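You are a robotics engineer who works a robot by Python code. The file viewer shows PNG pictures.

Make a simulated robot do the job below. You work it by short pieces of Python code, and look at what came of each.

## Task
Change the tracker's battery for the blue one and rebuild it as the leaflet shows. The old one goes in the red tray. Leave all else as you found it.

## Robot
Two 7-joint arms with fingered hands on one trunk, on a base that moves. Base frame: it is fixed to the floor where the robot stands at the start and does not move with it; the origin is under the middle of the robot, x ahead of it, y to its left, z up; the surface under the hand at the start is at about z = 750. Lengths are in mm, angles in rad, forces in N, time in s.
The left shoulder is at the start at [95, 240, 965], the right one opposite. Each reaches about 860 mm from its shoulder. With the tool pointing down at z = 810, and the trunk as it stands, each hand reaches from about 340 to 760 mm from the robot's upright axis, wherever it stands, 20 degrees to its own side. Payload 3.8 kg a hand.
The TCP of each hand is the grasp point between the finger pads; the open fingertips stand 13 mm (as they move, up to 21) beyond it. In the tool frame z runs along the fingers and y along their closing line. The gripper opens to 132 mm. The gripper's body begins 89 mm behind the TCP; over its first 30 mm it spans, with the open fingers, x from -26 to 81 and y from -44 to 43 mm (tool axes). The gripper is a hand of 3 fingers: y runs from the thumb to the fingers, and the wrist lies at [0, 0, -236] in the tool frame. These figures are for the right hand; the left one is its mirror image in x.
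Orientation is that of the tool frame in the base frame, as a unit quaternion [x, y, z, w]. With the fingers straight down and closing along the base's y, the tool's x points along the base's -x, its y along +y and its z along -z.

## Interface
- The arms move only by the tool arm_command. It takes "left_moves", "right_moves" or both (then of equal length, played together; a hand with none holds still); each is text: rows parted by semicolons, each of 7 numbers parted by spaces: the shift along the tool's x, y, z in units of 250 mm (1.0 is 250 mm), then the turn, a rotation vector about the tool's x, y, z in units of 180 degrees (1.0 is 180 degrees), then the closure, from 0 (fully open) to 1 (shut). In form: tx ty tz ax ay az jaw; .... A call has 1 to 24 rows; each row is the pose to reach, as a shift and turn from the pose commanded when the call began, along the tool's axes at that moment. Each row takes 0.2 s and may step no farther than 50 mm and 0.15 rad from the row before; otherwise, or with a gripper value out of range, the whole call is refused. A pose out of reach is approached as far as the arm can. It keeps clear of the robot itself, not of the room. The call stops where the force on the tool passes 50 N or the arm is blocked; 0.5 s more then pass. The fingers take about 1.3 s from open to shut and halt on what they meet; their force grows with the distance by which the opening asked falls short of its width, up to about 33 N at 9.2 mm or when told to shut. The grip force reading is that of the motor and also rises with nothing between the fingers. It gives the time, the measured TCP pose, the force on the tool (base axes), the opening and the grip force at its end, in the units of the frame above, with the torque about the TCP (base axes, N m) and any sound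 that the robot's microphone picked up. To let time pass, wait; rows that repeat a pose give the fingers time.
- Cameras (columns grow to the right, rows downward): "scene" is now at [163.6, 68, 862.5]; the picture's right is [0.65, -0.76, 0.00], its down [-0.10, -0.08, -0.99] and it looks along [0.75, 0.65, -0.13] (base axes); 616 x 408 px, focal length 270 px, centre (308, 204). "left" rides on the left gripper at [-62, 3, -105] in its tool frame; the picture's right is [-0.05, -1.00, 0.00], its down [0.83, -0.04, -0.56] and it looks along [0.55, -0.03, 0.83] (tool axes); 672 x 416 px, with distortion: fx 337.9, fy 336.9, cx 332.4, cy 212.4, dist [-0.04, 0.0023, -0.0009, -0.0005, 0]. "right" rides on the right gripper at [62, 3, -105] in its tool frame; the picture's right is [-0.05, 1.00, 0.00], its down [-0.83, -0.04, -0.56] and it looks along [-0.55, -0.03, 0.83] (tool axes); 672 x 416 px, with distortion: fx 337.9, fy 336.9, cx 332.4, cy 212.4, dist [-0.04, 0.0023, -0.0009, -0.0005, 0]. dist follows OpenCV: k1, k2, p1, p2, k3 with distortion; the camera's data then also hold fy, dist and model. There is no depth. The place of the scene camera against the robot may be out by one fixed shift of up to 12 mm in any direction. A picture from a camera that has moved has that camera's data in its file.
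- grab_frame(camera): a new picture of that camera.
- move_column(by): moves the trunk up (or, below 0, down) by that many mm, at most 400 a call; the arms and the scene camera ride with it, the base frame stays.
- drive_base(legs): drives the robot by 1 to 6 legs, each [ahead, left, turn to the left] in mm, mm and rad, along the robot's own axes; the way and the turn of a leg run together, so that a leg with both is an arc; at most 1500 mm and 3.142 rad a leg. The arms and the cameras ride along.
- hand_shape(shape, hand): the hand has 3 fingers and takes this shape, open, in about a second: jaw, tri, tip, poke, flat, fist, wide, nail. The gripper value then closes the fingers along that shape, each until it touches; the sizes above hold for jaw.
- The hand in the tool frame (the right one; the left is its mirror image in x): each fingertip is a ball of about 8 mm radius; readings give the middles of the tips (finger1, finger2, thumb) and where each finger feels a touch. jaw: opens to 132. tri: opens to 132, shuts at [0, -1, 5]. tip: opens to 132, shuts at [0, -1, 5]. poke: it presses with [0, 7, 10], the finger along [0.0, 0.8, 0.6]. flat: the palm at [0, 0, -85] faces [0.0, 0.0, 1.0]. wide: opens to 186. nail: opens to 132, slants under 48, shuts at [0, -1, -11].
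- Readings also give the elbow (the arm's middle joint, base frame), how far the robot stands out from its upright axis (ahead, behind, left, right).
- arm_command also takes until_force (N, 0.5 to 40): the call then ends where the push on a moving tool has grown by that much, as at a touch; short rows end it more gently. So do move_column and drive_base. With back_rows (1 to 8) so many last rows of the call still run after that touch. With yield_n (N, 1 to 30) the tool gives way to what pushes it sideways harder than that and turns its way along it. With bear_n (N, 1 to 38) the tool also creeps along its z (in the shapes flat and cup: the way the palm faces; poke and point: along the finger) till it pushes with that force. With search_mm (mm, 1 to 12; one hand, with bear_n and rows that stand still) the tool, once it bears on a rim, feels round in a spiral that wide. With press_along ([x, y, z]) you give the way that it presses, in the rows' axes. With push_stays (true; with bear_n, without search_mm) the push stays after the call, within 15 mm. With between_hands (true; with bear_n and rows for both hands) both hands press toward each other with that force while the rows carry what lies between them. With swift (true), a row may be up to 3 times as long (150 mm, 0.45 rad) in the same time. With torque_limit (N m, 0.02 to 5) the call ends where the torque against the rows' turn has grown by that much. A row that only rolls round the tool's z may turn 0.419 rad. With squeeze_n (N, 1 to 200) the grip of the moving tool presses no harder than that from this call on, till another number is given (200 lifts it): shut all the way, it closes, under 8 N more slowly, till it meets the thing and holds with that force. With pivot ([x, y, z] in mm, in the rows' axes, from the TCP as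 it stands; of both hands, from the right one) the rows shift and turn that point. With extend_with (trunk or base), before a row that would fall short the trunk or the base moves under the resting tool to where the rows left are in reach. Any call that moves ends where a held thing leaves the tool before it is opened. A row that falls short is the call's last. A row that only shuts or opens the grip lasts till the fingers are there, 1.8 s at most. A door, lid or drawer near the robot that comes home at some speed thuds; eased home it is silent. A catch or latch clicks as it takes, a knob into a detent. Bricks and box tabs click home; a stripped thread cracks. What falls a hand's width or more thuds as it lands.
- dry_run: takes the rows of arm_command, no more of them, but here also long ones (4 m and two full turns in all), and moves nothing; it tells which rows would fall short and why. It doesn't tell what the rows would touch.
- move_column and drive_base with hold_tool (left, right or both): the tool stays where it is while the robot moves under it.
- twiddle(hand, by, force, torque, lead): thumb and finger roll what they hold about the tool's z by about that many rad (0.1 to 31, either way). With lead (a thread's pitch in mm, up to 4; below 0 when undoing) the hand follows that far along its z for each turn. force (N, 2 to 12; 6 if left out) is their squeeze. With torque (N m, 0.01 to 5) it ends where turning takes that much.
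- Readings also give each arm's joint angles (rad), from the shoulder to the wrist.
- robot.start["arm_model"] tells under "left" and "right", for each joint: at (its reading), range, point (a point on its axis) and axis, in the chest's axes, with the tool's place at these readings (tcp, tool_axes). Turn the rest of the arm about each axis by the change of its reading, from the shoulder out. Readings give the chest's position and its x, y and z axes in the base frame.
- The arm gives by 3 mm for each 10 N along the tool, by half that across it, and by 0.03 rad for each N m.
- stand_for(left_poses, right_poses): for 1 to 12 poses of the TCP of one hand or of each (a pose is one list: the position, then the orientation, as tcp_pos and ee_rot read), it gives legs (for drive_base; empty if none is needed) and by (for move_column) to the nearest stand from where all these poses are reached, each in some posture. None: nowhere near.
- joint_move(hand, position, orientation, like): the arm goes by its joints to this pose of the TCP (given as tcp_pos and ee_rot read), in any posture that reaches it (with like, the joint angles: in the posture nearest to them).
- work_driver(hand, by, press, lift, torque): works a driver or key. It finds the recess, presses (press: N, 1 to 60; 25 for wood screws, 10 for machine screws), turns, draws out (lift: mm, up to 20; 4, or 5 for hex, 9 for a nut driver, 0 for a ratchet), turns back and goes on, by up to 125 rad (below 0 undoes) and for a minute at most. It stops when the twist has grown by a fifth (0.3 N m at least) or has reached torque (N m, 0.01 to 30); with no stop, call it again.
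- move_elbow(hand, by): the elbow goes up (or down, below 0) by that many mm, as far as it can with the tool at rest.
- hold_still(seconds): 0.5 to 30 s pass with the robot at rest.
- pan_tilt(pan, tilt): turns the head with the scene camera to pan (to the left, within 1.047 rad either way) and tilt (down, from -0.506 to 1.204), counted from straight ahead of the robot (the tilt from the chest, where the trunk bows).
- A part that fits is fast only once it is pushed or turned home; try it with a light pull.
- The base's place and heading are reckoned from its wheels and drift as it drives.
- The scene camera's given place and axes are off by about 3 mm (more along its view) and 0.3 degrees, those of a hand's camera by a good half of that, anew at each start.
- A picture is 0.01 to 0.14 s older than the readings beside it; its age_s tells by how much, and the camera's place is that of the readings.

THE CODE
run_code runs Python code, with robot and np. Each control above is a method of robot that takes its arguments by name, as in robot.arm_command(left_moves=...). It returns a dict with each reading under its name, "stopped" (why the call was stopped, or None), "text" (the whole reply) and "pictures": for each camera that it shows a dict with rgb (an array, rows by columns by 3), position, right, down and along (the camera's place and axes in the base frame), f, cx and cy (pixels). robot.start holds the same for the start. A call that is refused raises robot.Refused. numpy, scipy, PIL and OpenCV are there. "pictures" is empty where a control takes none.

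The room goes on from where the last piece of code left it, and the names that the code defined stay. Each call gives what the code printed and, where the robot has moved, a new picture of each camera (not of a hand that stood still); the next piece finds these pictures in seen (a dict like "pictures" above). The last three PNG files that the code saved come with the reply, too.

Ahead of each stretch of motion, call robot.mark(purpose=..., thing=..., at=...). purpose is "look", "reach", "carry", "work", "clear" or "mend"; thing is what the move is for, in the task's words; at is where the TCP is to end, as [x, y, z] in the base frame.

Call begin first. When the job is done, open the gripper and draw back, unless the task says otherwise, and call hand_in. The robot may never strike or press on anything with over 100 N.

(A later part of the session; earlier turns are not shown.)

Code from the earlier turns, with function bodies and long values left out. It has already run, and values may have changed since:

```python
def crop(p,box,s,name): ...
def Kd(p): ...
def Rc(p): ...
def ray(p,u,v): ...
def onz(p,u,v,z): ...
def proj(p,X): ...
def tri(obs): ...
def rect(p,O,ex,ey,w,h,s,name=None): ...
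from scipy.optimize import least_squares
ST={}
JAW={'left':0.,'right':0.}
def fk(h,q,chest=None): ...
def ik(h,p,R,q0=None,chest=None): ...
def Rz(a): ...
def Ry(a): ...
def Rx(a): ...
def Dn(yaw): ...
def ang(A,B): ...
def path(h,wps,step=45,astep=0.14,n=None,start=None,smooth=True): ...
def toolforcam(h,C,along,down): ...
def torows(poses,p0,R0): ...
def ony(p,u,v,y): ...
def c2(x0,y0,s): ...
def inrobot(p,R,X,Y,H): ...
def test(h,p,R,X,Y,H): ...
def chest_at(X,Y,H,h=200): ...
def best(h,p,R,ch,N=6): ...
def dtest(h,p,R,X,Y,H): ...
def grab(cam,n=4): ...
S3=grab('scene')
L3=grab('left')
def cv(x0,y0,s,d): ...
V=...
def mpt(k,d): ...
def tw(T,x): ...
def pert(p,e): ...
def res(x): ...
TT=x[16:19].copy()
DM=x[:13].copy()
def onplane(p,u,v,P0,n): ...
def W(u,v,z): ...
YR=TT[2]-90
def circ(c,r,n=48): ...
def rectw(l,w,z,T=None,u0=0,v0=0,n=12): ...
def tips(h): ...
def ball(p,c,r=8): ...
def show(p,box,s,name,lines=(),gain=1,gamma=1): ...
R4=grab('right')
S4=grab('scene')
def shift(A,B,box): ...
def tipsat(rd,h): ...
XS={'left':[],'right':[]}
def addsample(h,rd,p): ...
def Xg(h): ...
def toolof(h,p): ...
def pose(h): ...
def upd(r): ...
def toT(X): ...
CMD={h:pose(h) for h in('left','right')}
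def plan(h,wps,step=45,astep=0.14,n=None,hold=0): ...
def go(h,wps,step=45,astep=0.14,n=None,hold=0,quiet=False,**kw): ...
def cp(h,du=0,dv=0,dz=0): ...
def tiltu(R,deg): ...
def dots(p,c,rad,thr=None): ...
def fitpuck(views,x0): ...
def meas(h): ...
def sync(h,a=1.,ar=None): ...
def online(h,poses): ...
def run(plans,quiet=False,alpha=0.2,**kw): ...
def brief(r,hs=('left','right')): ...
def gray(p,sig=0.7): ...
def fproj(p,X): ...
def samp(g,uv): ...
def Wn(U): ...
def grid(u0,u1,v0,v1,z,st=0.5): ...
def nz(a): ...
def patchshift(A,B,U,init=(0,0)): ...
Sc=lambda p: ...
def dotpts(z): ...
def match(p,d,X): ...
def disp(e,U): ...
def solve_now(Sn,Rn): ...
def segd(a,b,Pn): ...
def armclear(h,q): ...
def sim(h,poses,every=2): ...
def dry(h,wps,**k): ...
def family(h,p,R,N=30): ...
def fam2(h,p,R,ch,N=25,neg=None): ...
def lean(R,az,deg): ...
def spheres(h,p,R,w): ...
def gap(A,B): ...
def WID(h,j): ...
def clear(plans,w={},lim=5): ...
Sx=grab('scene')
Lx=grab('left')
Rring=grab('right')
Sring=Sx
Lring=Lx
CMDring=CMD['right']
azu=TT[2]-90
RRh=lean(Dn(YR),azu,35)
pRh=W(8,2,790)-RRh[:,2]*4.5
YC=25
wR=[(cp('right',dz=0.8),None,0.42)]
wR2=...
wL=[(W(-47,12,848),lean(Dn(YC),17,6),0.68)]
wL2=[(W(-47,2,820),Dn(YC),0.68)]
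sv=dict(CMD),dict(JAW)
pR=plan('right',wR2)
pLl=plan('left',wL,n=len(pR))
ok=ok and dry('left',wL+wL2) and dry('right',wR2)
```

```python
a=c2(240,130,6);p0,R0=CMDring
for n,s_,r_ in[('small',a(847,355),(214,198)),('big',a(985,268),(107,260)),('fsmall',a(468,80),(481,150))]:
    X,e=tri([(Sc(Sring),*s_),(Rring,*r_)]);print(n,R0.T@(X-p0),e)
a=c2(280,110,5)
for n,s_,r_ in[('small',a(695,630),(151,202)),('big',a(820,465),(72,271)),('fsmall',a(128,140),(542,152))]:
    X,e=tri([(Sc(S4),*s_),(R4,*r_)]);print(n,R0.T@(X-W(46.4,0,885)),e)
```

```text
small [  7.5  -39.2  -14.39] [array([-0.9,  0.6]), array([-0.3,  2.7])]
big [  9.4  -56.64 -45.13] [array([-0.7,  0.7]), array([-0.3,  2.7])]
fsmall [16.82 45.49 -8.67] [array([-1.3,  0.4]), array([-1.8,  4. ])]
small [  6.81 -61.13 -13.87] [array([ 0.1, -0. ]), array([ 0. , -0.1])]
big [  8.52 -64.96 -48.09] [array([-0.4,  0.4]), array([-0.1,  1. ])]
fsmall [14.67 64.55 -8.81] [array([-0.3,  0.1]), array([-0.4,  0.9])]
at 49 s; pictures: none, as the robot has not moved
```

```python
def spheres(h,p,R,w):
    s=1 if h=='right' else -1;o=[];y=w/2+8
    for xx,sg in((12,1),(-12,1),(0,-1)):
        pts=np.array([(xx,sg*y,5,8),(xx,sg*(y+11),-13,10),(xx,sg*(38+.55*y),-45,12.5),(xx,sg*30,-92,13)],float)
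        for a,b in zip(pts,pts[1:]):
            for t in np.linspace(0,1,5): c=a+t*(b-a);o.append((c[:3],c[3]))
    for yy in(-16,0,16): o+=[((0,yy,-112),28)]
    for zz in(-135,-160,-190,-220): o.append(((0,0,zz),46))
    o+=[((s*62,3,-110),24),((s*40,3,-122),12),((s*45,3,-145),10)]
    return np.array([p+R@np.array(c,float) for c,r in o]),np.array([r for c,r in o],float)
for yc in(10,25,45,70):
  for tl,uu in((35,8),(45,8),(45,15)):
    R=lean(Dn(YR),azu,tl);p=W(uu,2,790)-R[:,2]*4.5
    print(yc,tl,uu,[round(gap(spheres('right',p,R,w1),spheres('left',W(-47,2,z),Dn(yc),w2))) for w1,z,w2 in((80,848,42),(58,820,42),(58,850,15))])
```

```text
10 35 8 [-8, 3, -5]
10 45 8 [9, 21, 14]
10 45 15 [15, 27, 21]
25 35 8 [-10, 2, -6]
25 45 8 [8, 20, 14]
25 45 15 [14, 27, 20]
45 35 8 [0, 5, 2]
45 45 8 [17, 19, 21]
45 45 15 [23, 23, 27]
70 35 8 [17, 9, 17]
70 45 8 [36, 20, 37]
70 45 15 [42, 25, 43]
at 49 s; pictures: none, as the robot has not moved
```

```python
RRh=lean(Dn(YR),azu,45);pRh=W(8,2,791)-RRh[:,2]*4.5
YC=45
wR2=[(W(110,110,805),None,0.42),(W(100,65,838),lean(Dn(YR),azu,18),0.38),(W(55,4,838),lean(Dn(YR),azu,40),0.36),(pRh,RRh,0.40)]
wL=[(W(-47,10,846),lean(Dn(YC),17,5),0.68)]
sv=dict(CMD),dict(JAW);JAW['right']=0.42
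pR=plan('right',wR2,step=30);pLl=plan('left',wL,n=len(pR))
ok,g=clear({'right':pR,'left':pLl},lim=8)
JAW.update(sv[1])
ok=ok and dry('left',wL+[(W(-47,2,820),Dn(YC),0.68)]) and dry('right',wR2)
if ok:
    robot.mark(purpose="clear",thing="tracker's black puck",at=W(110,110,805).tolist())
    go('right',[(cp('right',dz=0.7),None,0.42)],hold=2,quiet=True)
    robot.mark(purpose="reach",thing="tracker's cover and grey cap",at=pRh.tolist())
    pR=plan('right',wR2,step=30);pLl=plan('left',wL,n=len(pR))
    r=run({'right':pR,'left':pLl})
```

```text
gaps [53, 47, 52, 62, 63, 62, 43, 37, 25, 24]
every row is in reach
every row is in reach
right cmd [ 11.18   2.   794.18] meas-cmd [-0.01  0.21  0.87] deg 0.28
left cmd [-47.  10. 846.] meas-cmd [-0.73  0.09  1.56] deg 0.30
t=53.6
 right p=[308.  244.1 795.1] uvz=[ 11.17   2.21 795.05] z=[-0.708, 0.0, -0.706] yaw=-72.17 Fuvz=[ 0.29 -0.09 -0.6 ] Tuvz=[-0.03 -0.01 -0.02] w=79.6 ff=0.1 q=[ 1.15  0.36 -1.22  1.35  1.85 -1.31  0.05] tips=[[12.0, 47.9, 5.0], [-12.0, 47.7, 4.5], [0.2, -48.6, 3.1]]
 left p=[297.8 302.6 847.6] uvz=[-47.73  10.09 847.56] z=[0.003, -0.085, -0.996] yaw=44.91 Fuvz=[ 0.51 -0.05  0.5 ] Tuvz=[0.01 0.01 0.  ] w=41.7 ff=0.1 q=[ 0.97  0.93 -1.08  2.41 -1.95  1.62  1.46] tips=[[-12.0, 29.9, 6.9], [11.1, 29.2, 6.3], [0.1, -29.5, 4.3]]
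at 54 s; pictures: scene, right, left
```

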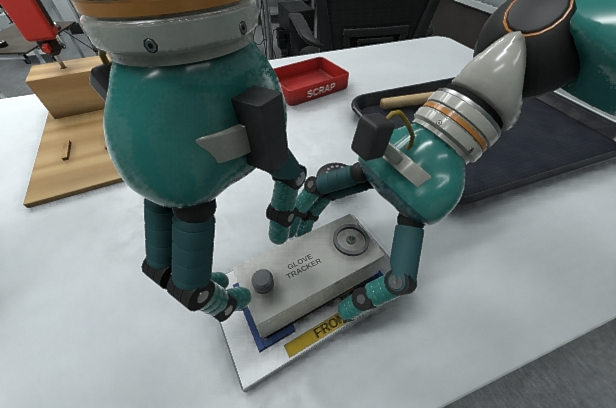

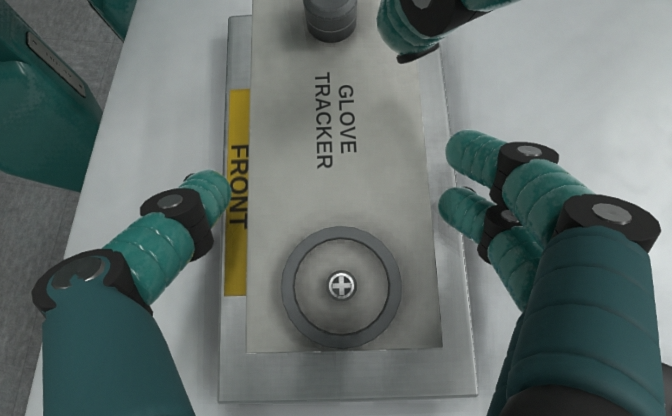

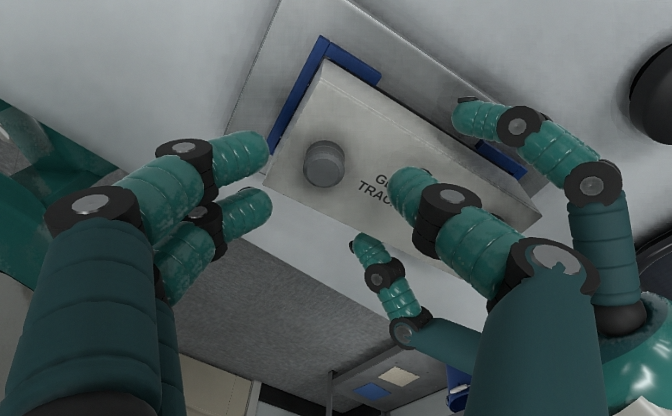

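```python
def camat(h,p,pose_=None):
    t,R=CMD[h] if pose_ is None else pose_;xt,xR=Xg(h);q=dict(p);q['position']=t+R@xt;q['right'],q['down'],q['along']=(R@xR).T;q['tool']=(t,R);return q
def pic(h,n=4): return camat(h,grab(h,n))
def tipsC(h): return [CMD[h][0]+CMD[h][1]@np.array(t) for t in ST[h+'_fingertips']]
Ra=pic('right');La=pic('left');Sa=grab('scene')
print(Xg('left'),Xg('right'),len(XS['left']),len(XS['right']))
show(Ra,(160,0,520,416),3,'a.png',[rectw(130,58,807),rectw(189.6,108.5,760.3),circ(W(46.4,0,810),18),circ(W(-46.4,0,807),9)]+[ball(Ra,t) for t in tipsC('right')])
show(La,(200,10,560,290),4,'b.png',[rectw(130,58,807),rectw(142.7,70.2,766.3),circ(W(-46.4,0,807),9),circ(W(-46.4,0,819),7.5)]+[ball(La,t) for t in tipsC('left')])
```

```text
(array([ -61.97,    2.7 , -104.62]), array([[-0.05,  0.83,  0.55],
       [-1.  , -0.04, -0.03],
       [ 0.  , -0.56,  0.83]])) (array([  62.11,    2.91, -105.39]), array([[-0.05, -0.83, -0.55],
       [ 1.  , -0.04, -0.03],
       [-0.  , -0.55,  0.83]])) 19 21
at 54 s; pictures: a.png, b.png
```

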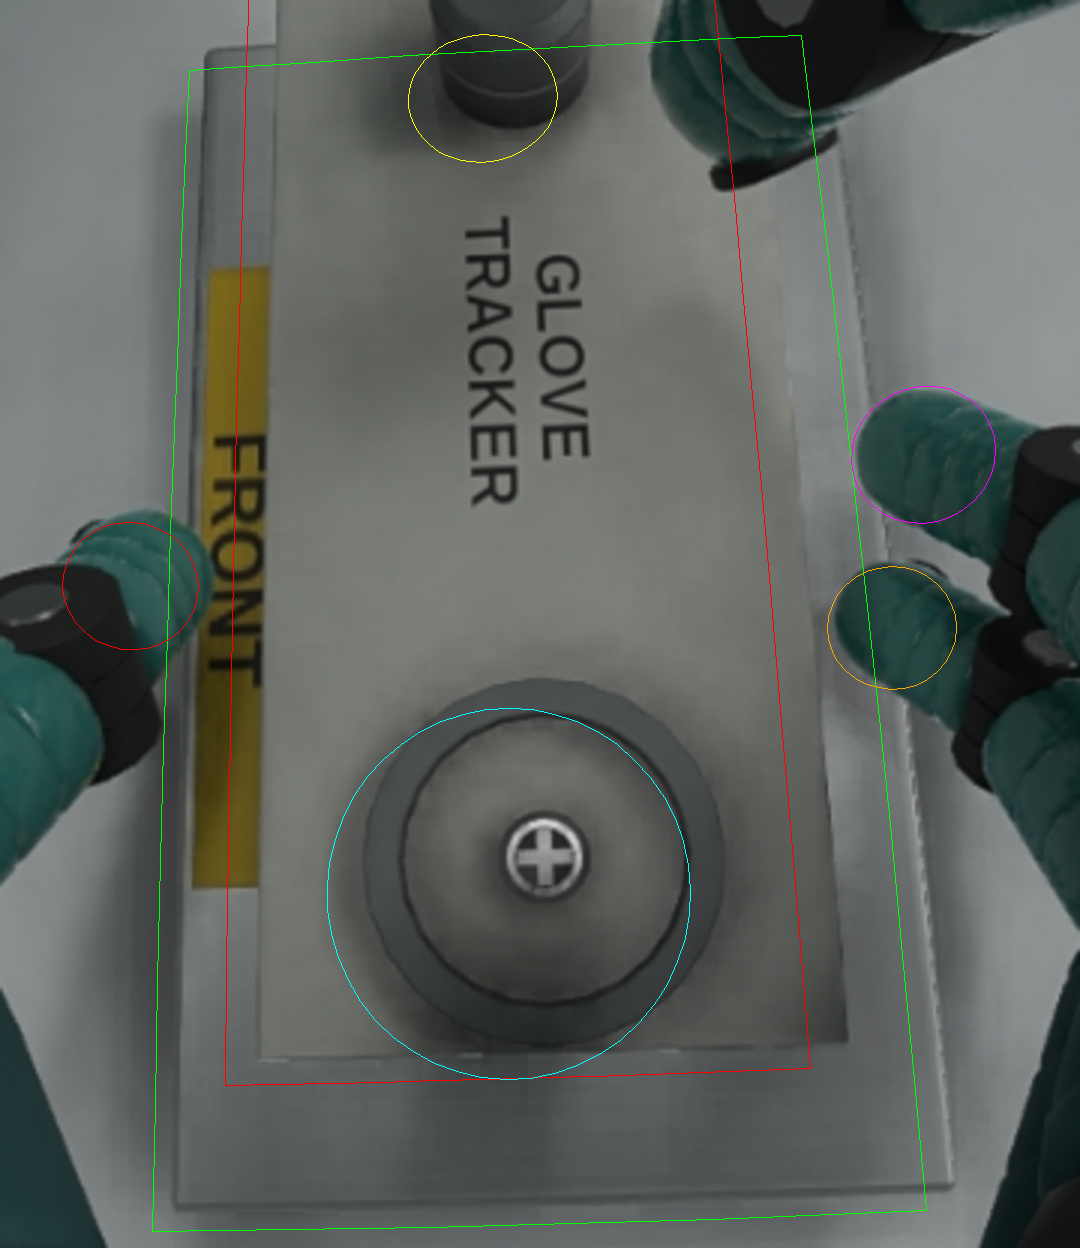

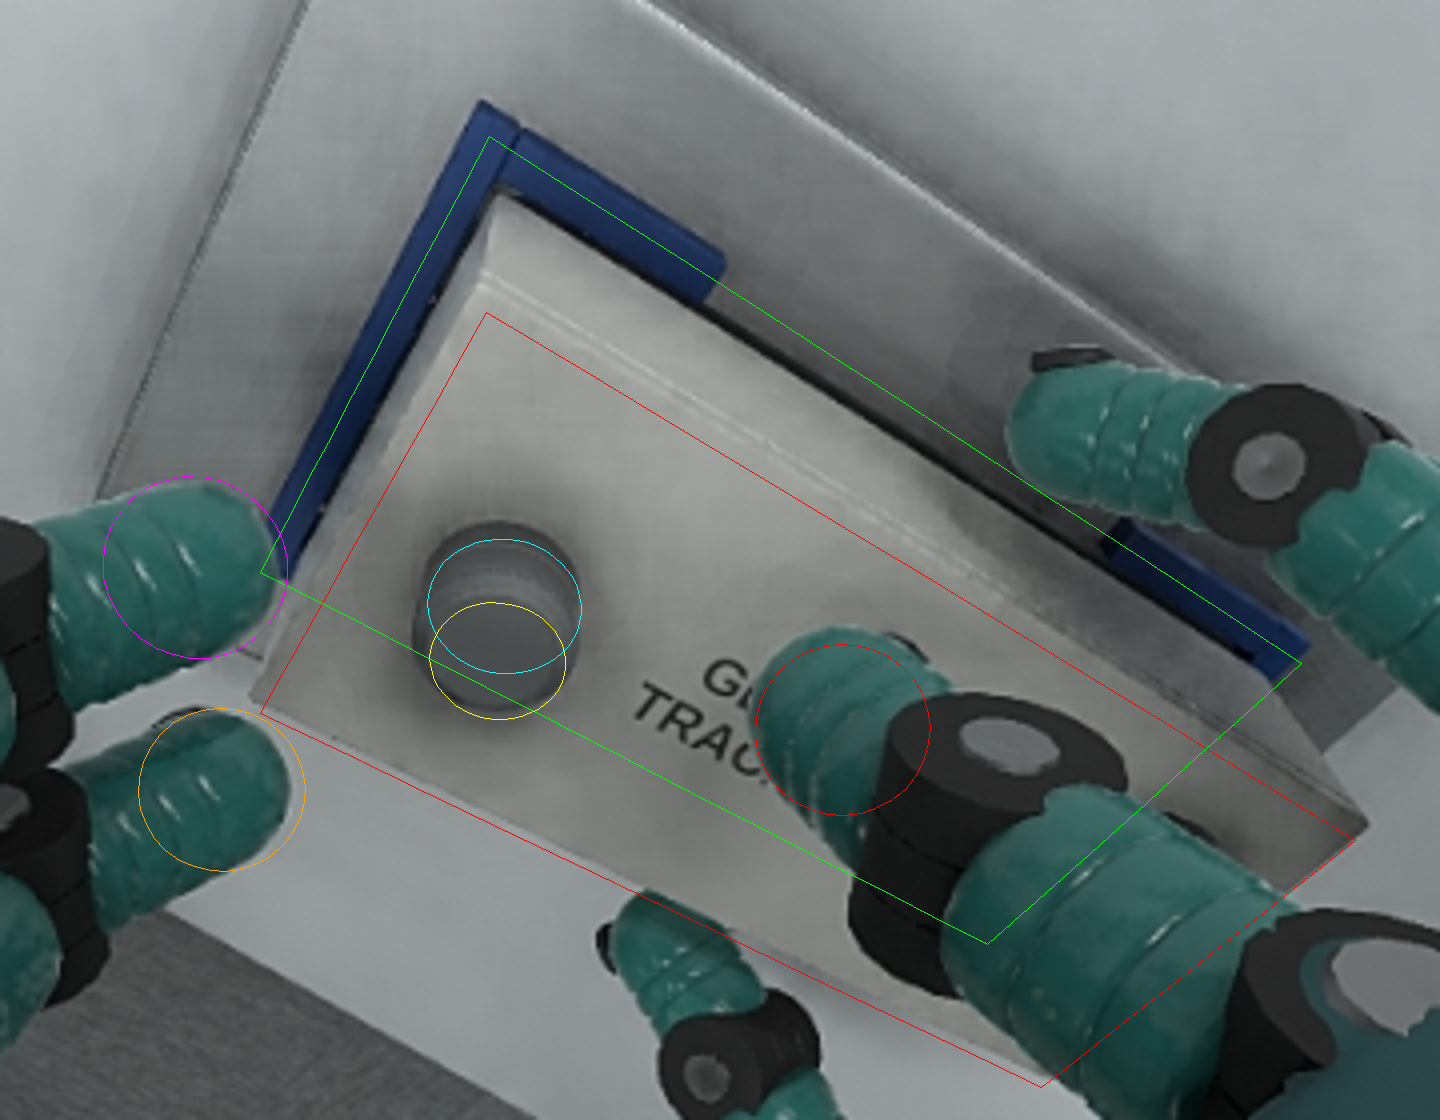

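```python
Rring_c=camat('right',Rring,CMDring);Lring_c=camat('left',Lring,(W(-62.2,80.1,868.1),lean(Dn(-25),28,24)))
V2=[('R',Ra,cv(160,0,3,dict(ctFR=(260,1060),ctBR=(848,1043),plFR=(174,1207),plBR=(953,1187),plFL=(205,50),scR=(544,856),ring=(545,861)))),
('L',La,cv(200,10,4,dict(ctBL=(485,283),ctFL=(249,695),ctBR=(1368,825),blBL=(481,106),blBR=(1309,645),cap=(497,652),cbBL=(497,196)))),
('L',Lring_c,cv(330,0,4,dict(ctBL=(50,640),ctFR=(932,295),scR=(812,255),ring=(810,250)))),
('S',S3,dict(V[1][3],**cv(240,130,6,dict(ctBR=(672,510),scR=(668,657),ring=(668,660))))),
('R',Rring_c,dict(ring=(259.6,88.3),scR=(260,89.3),ctFR=(204,131.3),plFR=(203.6,150.3))),
('R',camat('right',R4,(W(46.5,0.3,885),Dn(YR))),dict(puck=tuple(dots(R4,(340,137),40).mean(0)+[0,-0.9]),**cv(150,0,4,dict(plFR=(472,659),plBR=(1063,629))))),
('L',L3,V[2][3])]
def mpt(k,d):
    if k=='cap': return np.array([-d[10],0,d[11]])
    if k=='puck': return np.array([d[10],0,d[12]])
    if k=='scR': return np.array([d[10],0,d[13]])
    if k=='ring': return np.array([d[10],0,d[14]])
    su=1 if k[3]=='R' else -1;sv=1 if k[2]=='B' else -1
    l,w,z={'ct':d[0:3],'cb':(d[0],d[1],d[3]),'pl':d[4:7],'bl':d[7:10]}[k[:2]]
    return np.array([su*l/2,sv*w/2,z])
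def res2(y,pr=False):
    d=y[:15];T=y[15:18];E={'L':y[18:24],'R':y[24:30],'S':y[30:36]};out=[]
    for i,(n,p,o) in enumerate(V2):
        e=y[36+6*i:42+6*i];q=pert(p,e+E[n]);rr=[(proj(q,tw(T,mpt(k,d)))[0]-uv) for k,uv in o.items()]
        if pr: print(n,np.abs(rr).max().round(2),e)
        out+=list(np.ravel(rr)/0.4);out+=list(e/[.5,.5,.5,2,2,2])
    for n,p,off in(('R',Ra,(1.6,-1.2)),('L',La,(-1.3,-1.0))):
        X=p['tool'][0]+p['tool'][1]@[0,0,5];out+=list((proj(pert(p,E[n]),X)[0]-proj(p,X)[0]-off)/1.0)
    out+=list(E['L']/[1.2,1.2,2,3,3,3])+list(E['R']/[1.2,1.2,2,3,3,3])+list(E['S']/[8,8,8,6,6,6])+list((d[:13]-DM)/1.0)+[(d[6]-760.3)/.4]
    return np.array(out)
s=least_squares(res2,np.r_[DM,810.5,810,TT,np.zeros(18+6*len(V2))]);y=s.x;print(np.sqrt(np.mean(s.fun**2)));res2(y,True)
print('cover',y[:4],'plate',y[4:7],'blue',y[7:10],'half,cap,puck,screw,ring',y[10:15]);print(y[15:18],toT([*y[15:17],0]));print(y[18:36].reshape(3,6))
```

```text
1.2557694558734056
R 0.92 [-0.36  0.56 -1.34 -3.13  0.84 -0.07]
L 0.97 [-0.12 -0.45 -0.49 -0.4   1.33  3.51]
L 0.76 [-0.58  0.08  0.74 -0.93 -1.54 -2.66]
S 2.28 [-0.03 -0.02 -0.03 -1.09 -0.02  0.09]
R 3.1 [ 0.07 -0.71  1.1   1.1   1.2  -0.87]
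R 0.52 [-0.2   0.36  0.41  0.36 -2.22  0.8 ]
L 0.91 [ 0.01 -0.23 -0.14  1.53  0.27 -0.78]
cover [129.8   57.89 807.6  773.15] plate [189.02 108.81 760.14] blue [142.42  69.77 766.69] half,cap,puck,screw,ring [ 46.14 820.7  837.69 811.06 810.34]
[304.54 256.39  17.41] [-1.59  2.62  0.  ]
[[-0.26 -0.34  2.31 -1.99  3.02  0.37]
 [-0.89  0.03  2.33 -2.83  1.09 -0.21]
 [-8.52 -4.81 -8.92 -9.81 -0.17  0.8 ]]
at 54 s; pictures: none, as the robot has not moved
```

```python
TT=y[15:18].copy();DM2=y[:15].copy();EC={'left':y[18:24].copy(),'right':y[24:30].copy(),'scene':y[30:36].copy()}
YR=TT[2]-90;YL=TT[2]+90;azu=YR
def pic(h,n=4):
    if h=='scene': return pert(grab(h,n),EC[h])
    return pert(camat(h,grab(h,n)),EC[h])
robot.mark(purpose="reach",thing="tracker's cover and grey cap",at=W(-46.1,0,821).tolist())
c=toT(CMD['right'][0])
pR=plan('right',[(W(c[0],0,c[2]),None,0.5),(None,None,0.7)],n=4);pLl=plan('left',[(W(-46.1,0,828),Dn(YC),0.72)],n=4)
if clear({'right':pR,'left':pLl},{'right':58})[0]:
    r=run({'right':pR,'left':pLl},squeeze_n=25)
    r=go('left',[(W(-46.1,0,817),)],step=3,until_force=2)
```

```text
gaps [24, 24, 25, 25]
right cmd [ 12.77   0.   794.36] meas-cmd [0.05 0.11 0.74] deg 0.28
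left cmd [-46.1  -0.  828. ] meas-cmd [-0.96 -0.29  0.88] deg 0.32
t=54.9
 right p=[308.5 244.2 795.1] uvz=[ 12.83   0.11 795.1 ] z=[-0.707, -0.002, -0.707] yaw=-72.10 Fuvz=[-1.21 -1.51  0.7 ] Tuvz=[-0.02 -0.02  0.02] w=53.7 ff=24.3 q=[ 1.15  0.36 -1.22  1.34  1.85 -1.31  0.05] tips=[[11.9, 34.9, 4.8], [-12.9, 35.4, 4.7], [1.0, -36.2, 3.9]]
 left p=[290.2 301.2 828.9] uvz=[-47.06  -0.29 828.88] z=[0.004, -0.003, -1.0] yaw=44.83 Fuvz=[-0.61  0.4   0.5 ] Tuvz=[0.01 0.01 0.  ] w=37.8 ff=0.0 q=[ 0.98  0.84 -1.17  2.4  -2.07  1.69  1.54] tips=[[-12.0, 26.3, 5.4], [12.4, 26.0, 4.6], [0.5, -27.9, 4.3]]
  | right_touch: [[12.1, 29.1, 5.0], [-9.9, 28.8, 5.2], [0.4, -29.0, 4.1]]
left cmd [-46.22  -0.04 824.01] meas-cmd [-1.4  -1.26 -0.03] deg 0.19
t=56.0
 left p=[289.1 301.4 824. ] uvz=[-47.62  -1.29 823.98] z=[0.001, -0.003, -1.0] yaw=44.84 Fuvz=[-0.53 -0.36  1.  ] Tuvz=[-0.06  0.01 -0.02] w=38.3 ff=0.0 q=[ 0.97  0.84 -1.18  2.4  -2.08  1.68  1.53] tips=[[-12.0, 26.3, 5.4], [12.4, 26.0, 4.6], [0.5, -27.9, 4.3]]
  | left_touch: [-, [12.7, 26.5, 13.9], -]
  | right_touch: [[11.9, 28.9, 4.2], [-10.7, 28.6, 4.6], [0.2, -29.2, 4.3]]
  | stopped in row 3 (left hand): the force on the tool changed by as much as was asked; the commanded pose now lies on the row's line, as far along as the tool got
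at 56 s; pictures: scene, right, left
```

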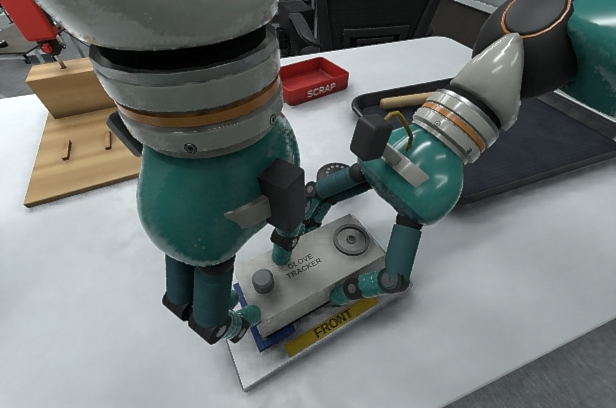

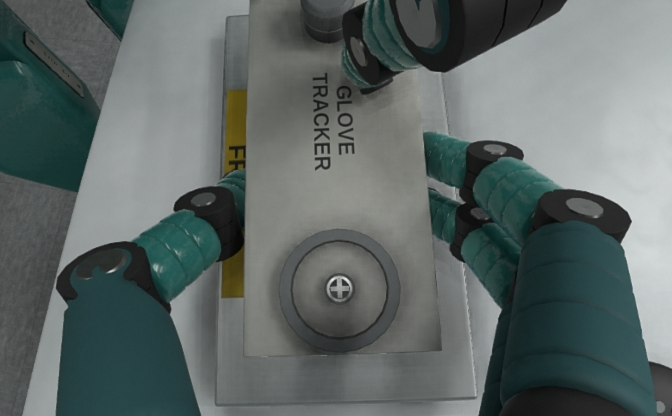

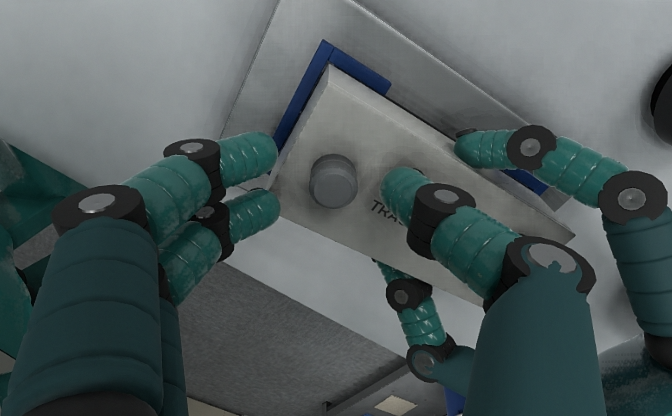

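```python
sync('left',0.5,0.2)
robot.mark(purpose="work",thing="tracker's grey cap",at=cp('left',dz=10).tolist())
r=run({'right':plan('right',[(cp('right',dz=-1.2),)],n=2)},quiet=True)
r=go('left',[(W(-46.1,0,toT(CMD['left'][0])[2]-0.3),None,1)],n=3,hold=3,squeeze_n=28);brief(r,('right',))
CAP_ON=CMD['left'];Lcap0=pic('left')
show(Lcap0,(230,110,450,290),5,'a.png')
```

```text
left cmd [-46.1   -0.   823.69] meas-cmd [1.29 0.45 1.34] deg 0.15
t=58.5
 left p=[291.6 299.3 825. ] uvz=[-44.81   0.45 825.04] z=[0.003, -0.002, -1.0] yaw=44.85 Fuvz=[1.66 0.71 3.15] Tuvz=[-0.03  0.01 -0.02] w=18.5 ff=28.0 q=[ 0.97  0.85 -1.17  2.39 -2.08  1.68  1.52] tips=[[-12.1, 8.9, 2.9], [12.6, 11.5, 2.5], [0.1, -12.2, 0.6]]
  | left_touch: [[-7.1, 7.3, 3.5], [6.6, 7.7, 3.5], [0.0, -6.3, 2.0]]
  | right_touch: [[12.5, 29.2, 5.2], [-11.6, 28.9, 5.3], [0.2, -28.8, 3.8]]
  | heard: pop
t=58.5
 right p=[306.2 245.7 795. ] uvz=[ 10.72  -1.58 794.96] z=[-0.709, 0.001, -0.706] yaw=-72.17 Fuvz=[ 0.65 -2.46  2.55] Tuvz=[ 0.04  0.02 -0.02] w=52.3 ff=25.2 q=[ 1.15  0.36 -1.22  1.34  1.85 -1.31  0.05] tips=[[12.3, 34.3, 5.1], [-12.0, 33.5, 5.1], [0.2, -33.7, 3.5]]
  | left_touch: [[-7.1, 7.3, 3.5], [6.6, 7.7, 3.5], [0.0, -6.3, 2.0]]
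  | right_touch: [[12.5, 29.2, 5.2], [-11.6, 28.9, 5.3], [0.2, -28.8, 3.8]]
  | heard: pop
at 59 s; pictures: scene, left, a.png
```

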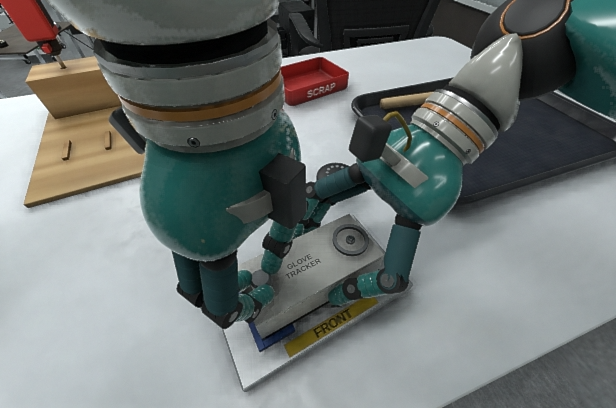

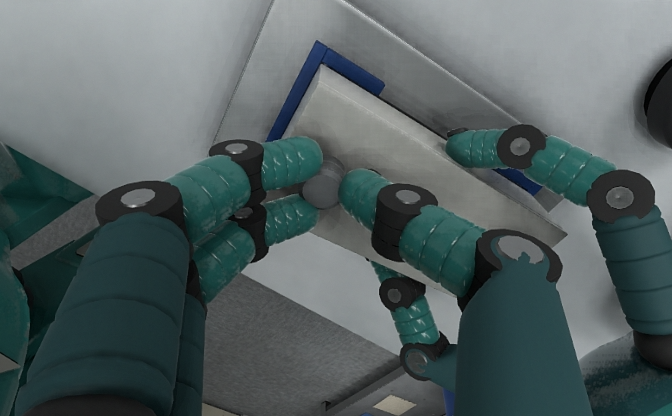

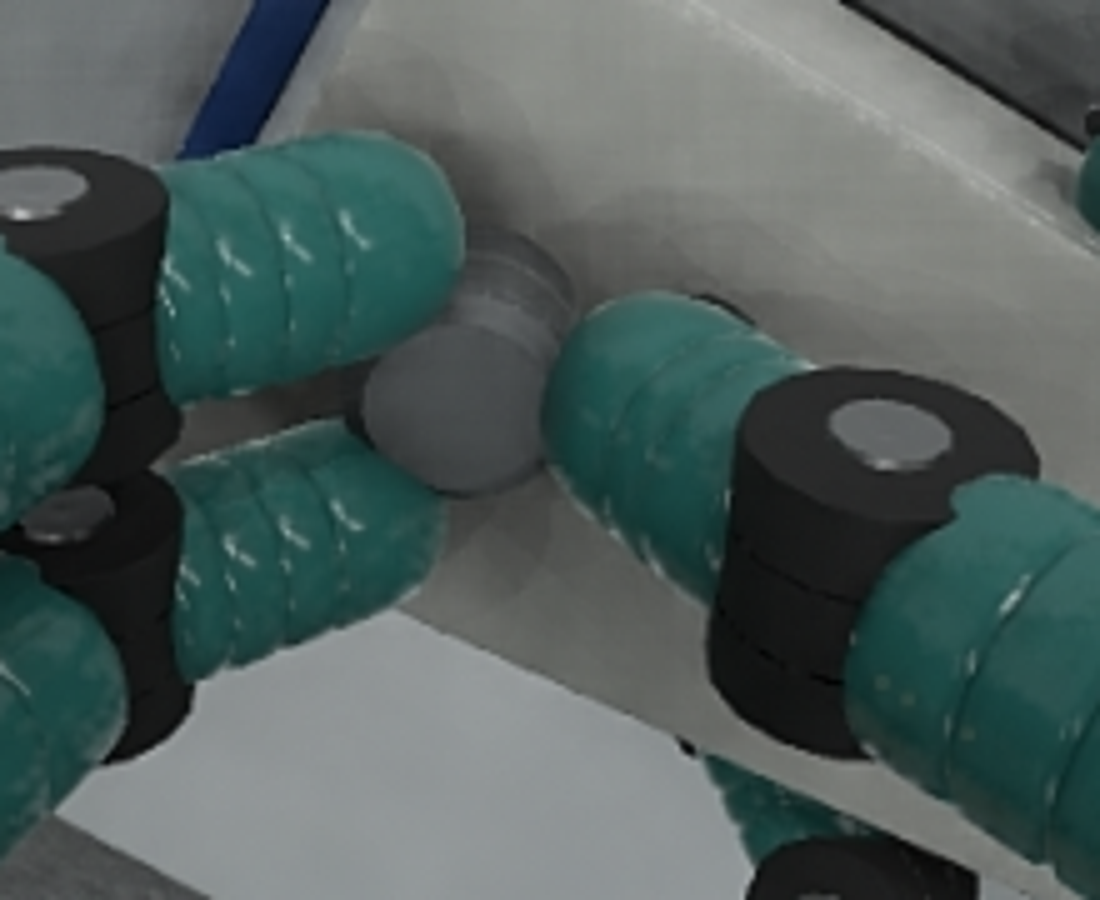

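```python
robot.mark(purpose="work",thing="tracker's grey cap",at=cp('left',dz=14).tolist())
r=go('left',[(CMD['left'][0]-CMD['left'][1][:,1]*2.0,)],n=3,hold=2,squeeze_n=6)
Lcap1=pic('left');CAP_ON=CMD['left']
r=go('left',[(cp('left',dz=14),)],step=4,until_force=8)
Lcap2=pic('left')
A=np.hstack([Lcap1['rgb'][110:260,250:410],Lcap2['rgb'][110:260,250:410]]);crop(A,(0,0,320,150),5,'a.png')
```

```text
left cmd [-44.07   1.01 823.96] meas-cmd [-0.43 -0.04  0.84] deg 0.20
t=60.0
 left p=[292.2 299.1 824.8] uvz=[-44.5    0.98 824.8 ] z=[0.004, -0.003, -1.0] yaw=44.92 Fuvz=[-0.42 -0.11  5.05] Tuvz=[-0.01 -0.01  0.  ] w=17.2 ff=5.8 q=[ 0.98  0.84 -1.17  2.39 -2.07  1.68  1.52] tips=[[-12.1, 13.6, 3.9], [11.3, 14.1, 4.3], [-0.3, -14.3, 2.6]]
  | left_touch: [[-6.4, 8.5, 3.1], [7.3, 9.8, 3.3], [0.0, -5.7, 1.8]]
  | right_touch: [[12.3, 28.8, 4.6], [-11.8, 29.3, 6.0], [-0.2, -28.6, 4.6]]
left cmd [-44.07   1.01 837.96] meas-cmd [ 0.38 -0.56  1.16] deg 0.11
t=61.2
 left p=[291.9 298.2 839.1] uvz=[-43.69   0.45 839.13] z=[0.003, -0.002, -1.0] yaw=44.91 Fuvz=[0.09 0.29 0.2 ] Tuvz=[-0.03 -0.01  0.  ] w=15.1 ff=6.0 q=[ 1.    0.85 -1.14  2.41 -2.03  1.7   1.54] tips=[[-12.1, 13.6, 3.9], [12.3, 12.1, 2.9], [-0.3, -14.3, 2.6]]
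  | left_touch: [[-5.3, 8.5, 4.1], [6.6, 8.9, 4.2], [-0.5, -7.3, 2.8]]
  | right_touch: [[12.3, 29.3, 4.9], [-10.6, 28.8, 4.9], [-0.4, -29.7, 4.6]]
at 61 s; pictures: scene, left, a.png
```

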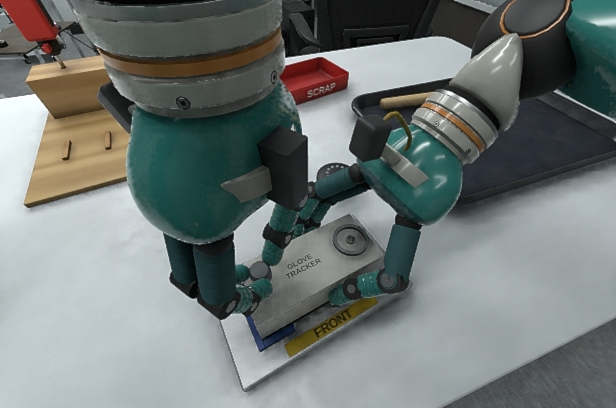

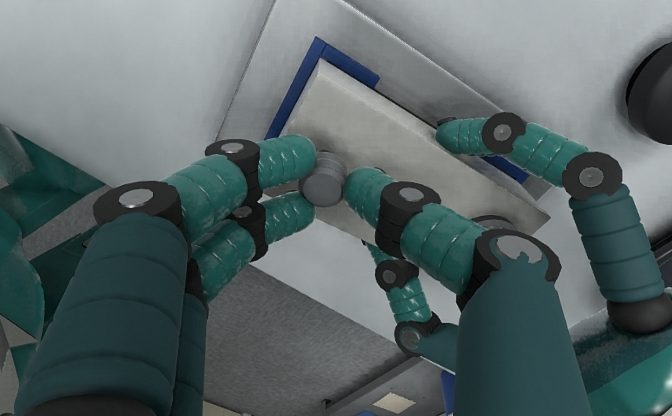

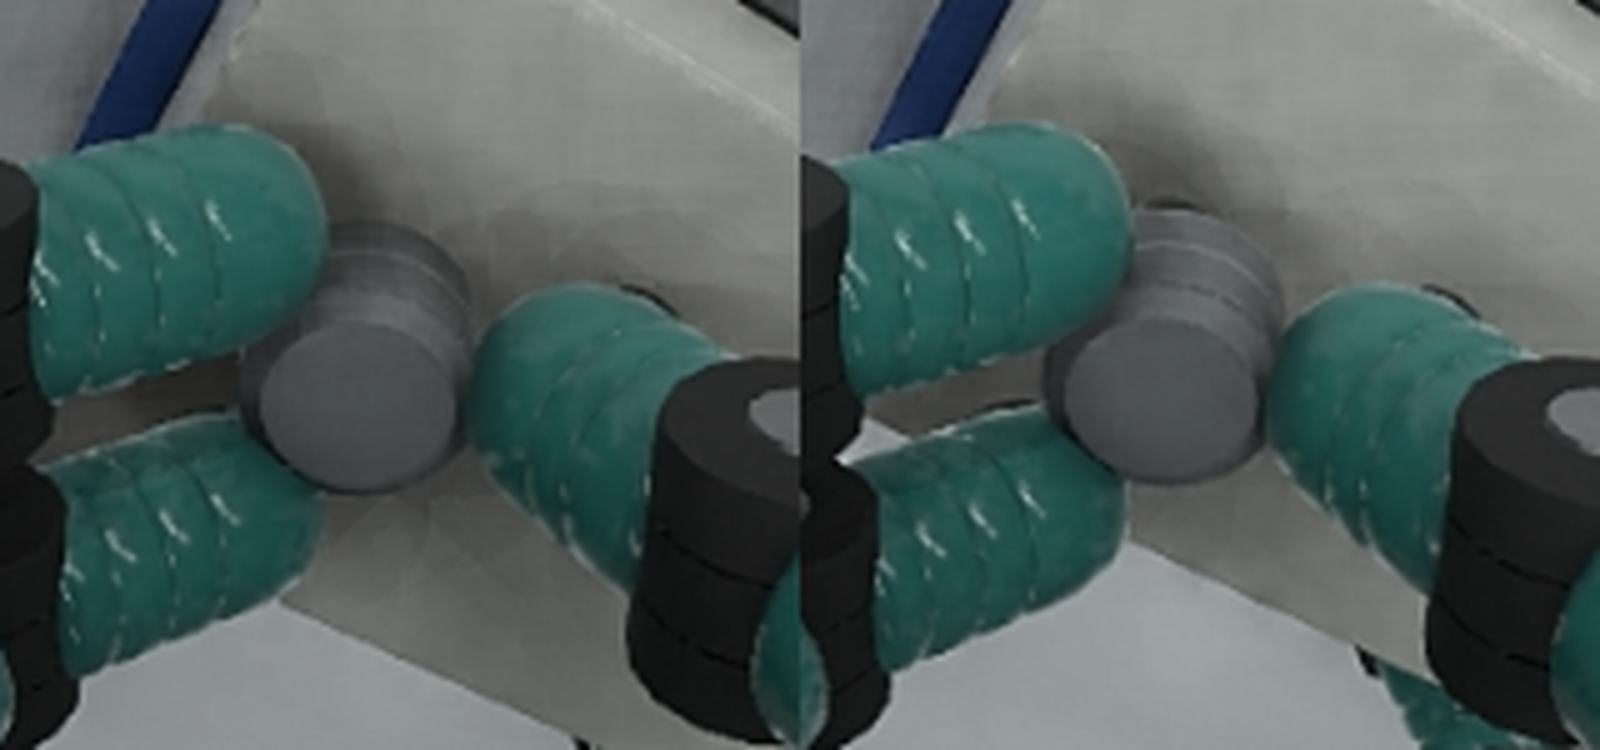

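```python
wL=[(W(-50,45,848),),(W(-66,135,815),),(W(-70,150,772),)]
wR=[(None,None,0.4),(W(60,0,845),None,0.4),(W(150,0,900),Dn(YR),0.4)]
go('right',wR[:1],n=1,quiet=True)
pLl=plan('left',wL,step=22);pR=plan('right',wR[1:],n=len(pLl))
if clear({'right':pR,'left':pLl},{'left':16})[0] and dry('left',wL) and dry('right',wR[1:]):
    robot.mark(purpose="carry",thing="tracker's grey cap",at=W(-70,150,766).tolist())
    r=run({'right':pR,'left':pLl},quiet=True)
    Lcap3=pic('left')
    r=go('left',[(W(-70,150,762),)],step=2.5,until_force=1.5)
    Sb=pic('scene');show(Sb,(220,200,400,370),6,'a.png')
```

```text
gaps [40, 51, 65, 84, 106, 122, 135, 140, 147]
every row is in reach
every row is in reach
left cmd [-69.99 150.02 764.11] meas-cmd [ 0.06  0.82 -0.01] deg 0.12
t=66.2
 left p=[427.6 368.2 764.1] uvz=[-69.93 150.84 764.1 ] z=[0.002, -0.002, -1.0] yaw=44.78 Fuvz=[-0.29  0.09  0.2 ] Tuvz=[ 0.04 -0.01  0.01] w=15.2 ff=6.1 q=[ 0.77  1.2  -1.08  2.15 -2.06  1.34  1.  ] tips=[[-11.8, 11.9, 3.6], [12.3, 12.1, 2.9], [0.0, -13.9, 3.2]]
  | left_touch: [[-6.3, 8.6, 4.3], [5.3, 7.8, 4.0], [-0.3, -7.8, 3.1]]
  | stopped in row 4 (left hand): the force on the tool changed by as much as was asked; the commanded pose now lies on the row's line, as far along as the tool got
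at 66 s; pictures: scene, right, left, a.png
```

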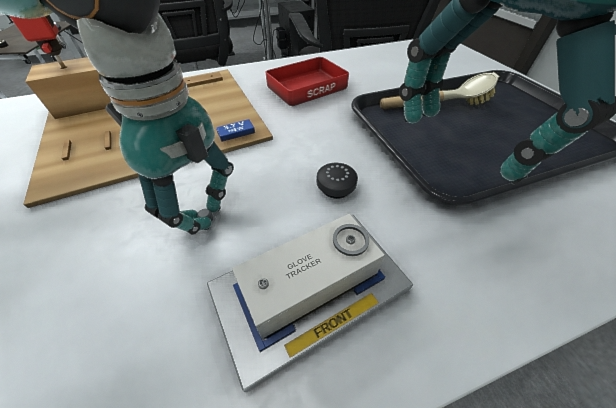

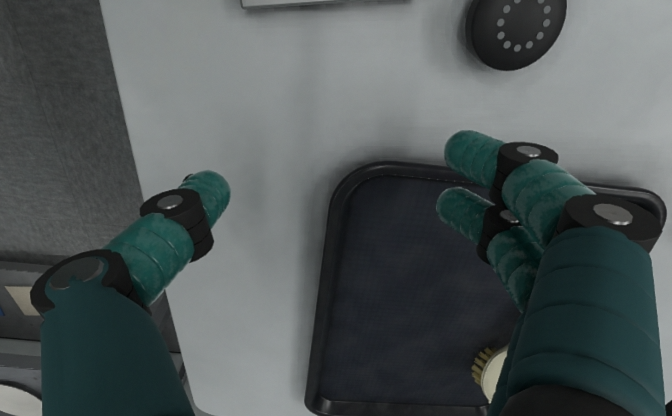

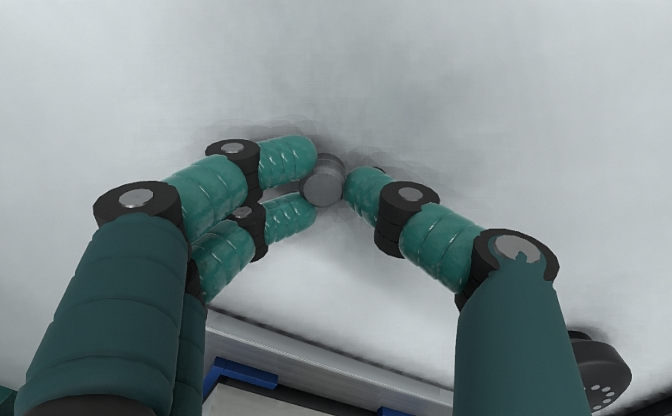

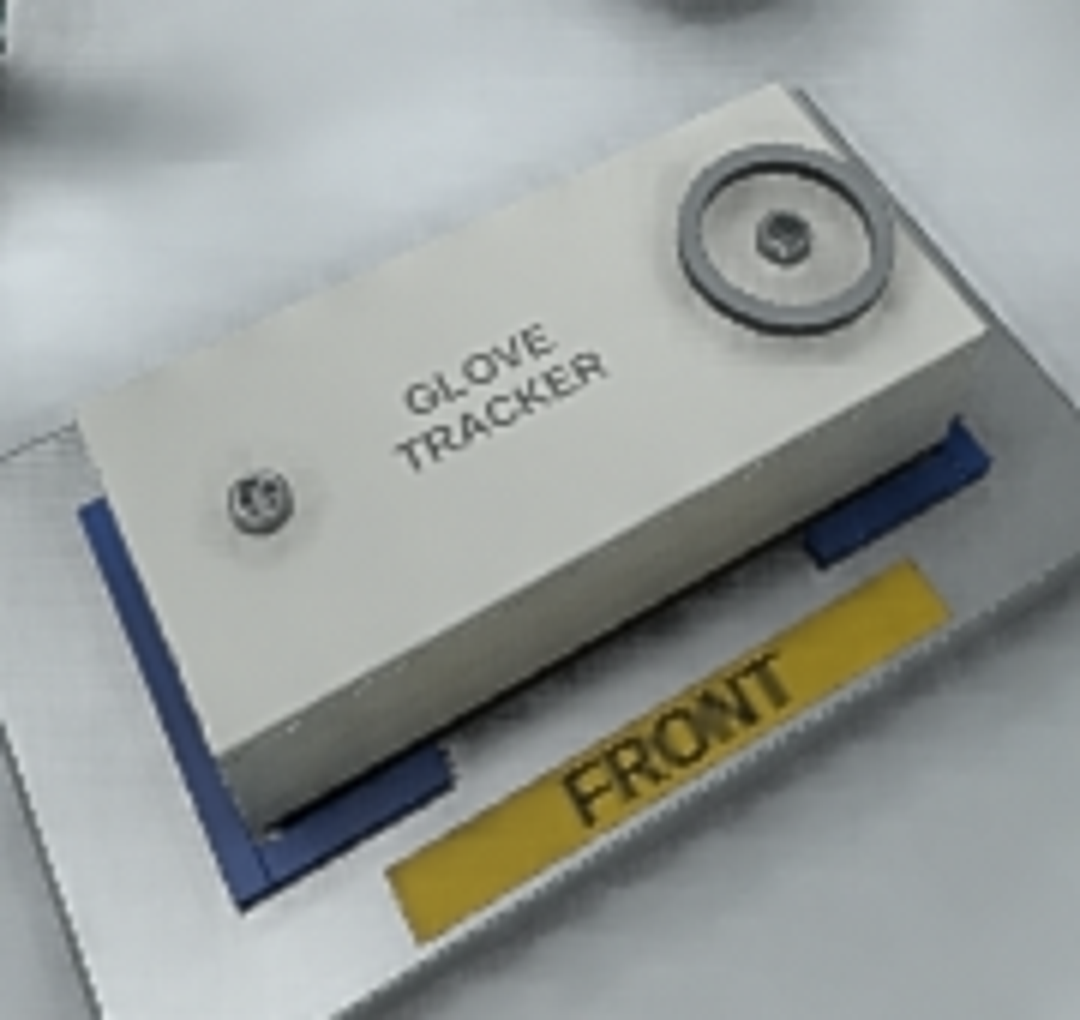

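```python
CAP_PARK=CMD['left']
robot.mark(purpose="clear",thing="tracker's grey cap",at=W(-70,150,800).tolist())
r=go('left',[(cp('left',dz=0.3),None,0.86),(None,None,0.72)],n=3,quiet=True)
Lcap4=pic('left')
wL=[(W(-72,155,810),None,0.65),([540,500,980],Dn(80),0.5),([660,590,1060],Dn(125),0.4)]
sim('left',plan('left',wL),3)
if dry('left',wL):
    robot.mark(purpose="reach",thing="electric driver",at=[755,595,930])
    r=go('left',wL);r=upd(robot.pan_tilt(pan=1.0,tilt=0.3))
    La=pic('left');Sa=pic('scene');show(Sa,(230,90,420,300),5,'a.png');show(La,(250,60,600,330),4,'b.png')
```

```text
0 [-72. 155. 809.] e0.0 [ 0.83  1.26 -1.03  2.23 -1.96  1.39  1.01] elbow [ 471.  662. 1109.] leaflet 127
3 [-122.  234.  905.] e0.0 [ 0.83  1.66 -0.86  2.23 -1.6   1.32  1.04] elbow [ 439.  728. 1215.] leaflet 194
6 [-168.  313.  989.] e0.0 [ 0.87  1.92 -0.81  2.04 -1.3   1.34  1.01] elbow [ 394.  756. 1285.] leaflet 235
9 [-194.  389. 1032.] e0.0 [ 0.9   1.93 -0.79  1.74 -1.24  1.48  1.15] elbow [ 394.  756. 1287.] leaflet 236
11 [-212.  439. 1060.] e0.0 [ 0.96  1.86 -0.77  1.5  -1.28  1.61  1.26] elbow [ 407.  748. 1275.] leaflet 229
every row is in reach
left cmd [-212.    438.98 1060.  ] meas-cmd [0.54 0.29 1.15] deg 0.37
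t=71.0
 left p=[ 660.4  589.6 1061.1] uvz=[-211.46  439.27 1061.15] z=[-0.0, 0.001, -1.0] yaw=125.36 Fuvz=[-0.15  1.2   1.2 ] Tuvz=[0.03 0.01 0.  ] w=77.0 ff=0.1 q=[ 0.88  1.85 -0.68  1.49 -1.29  1.63  1.27] tips=[[-11.9, 46.6, 4.3], [11.6, 46.9, 5.4], [0.2, -47.8, 4.3]]
at 72 s; pictures: scene, left, a.png, b.png
```

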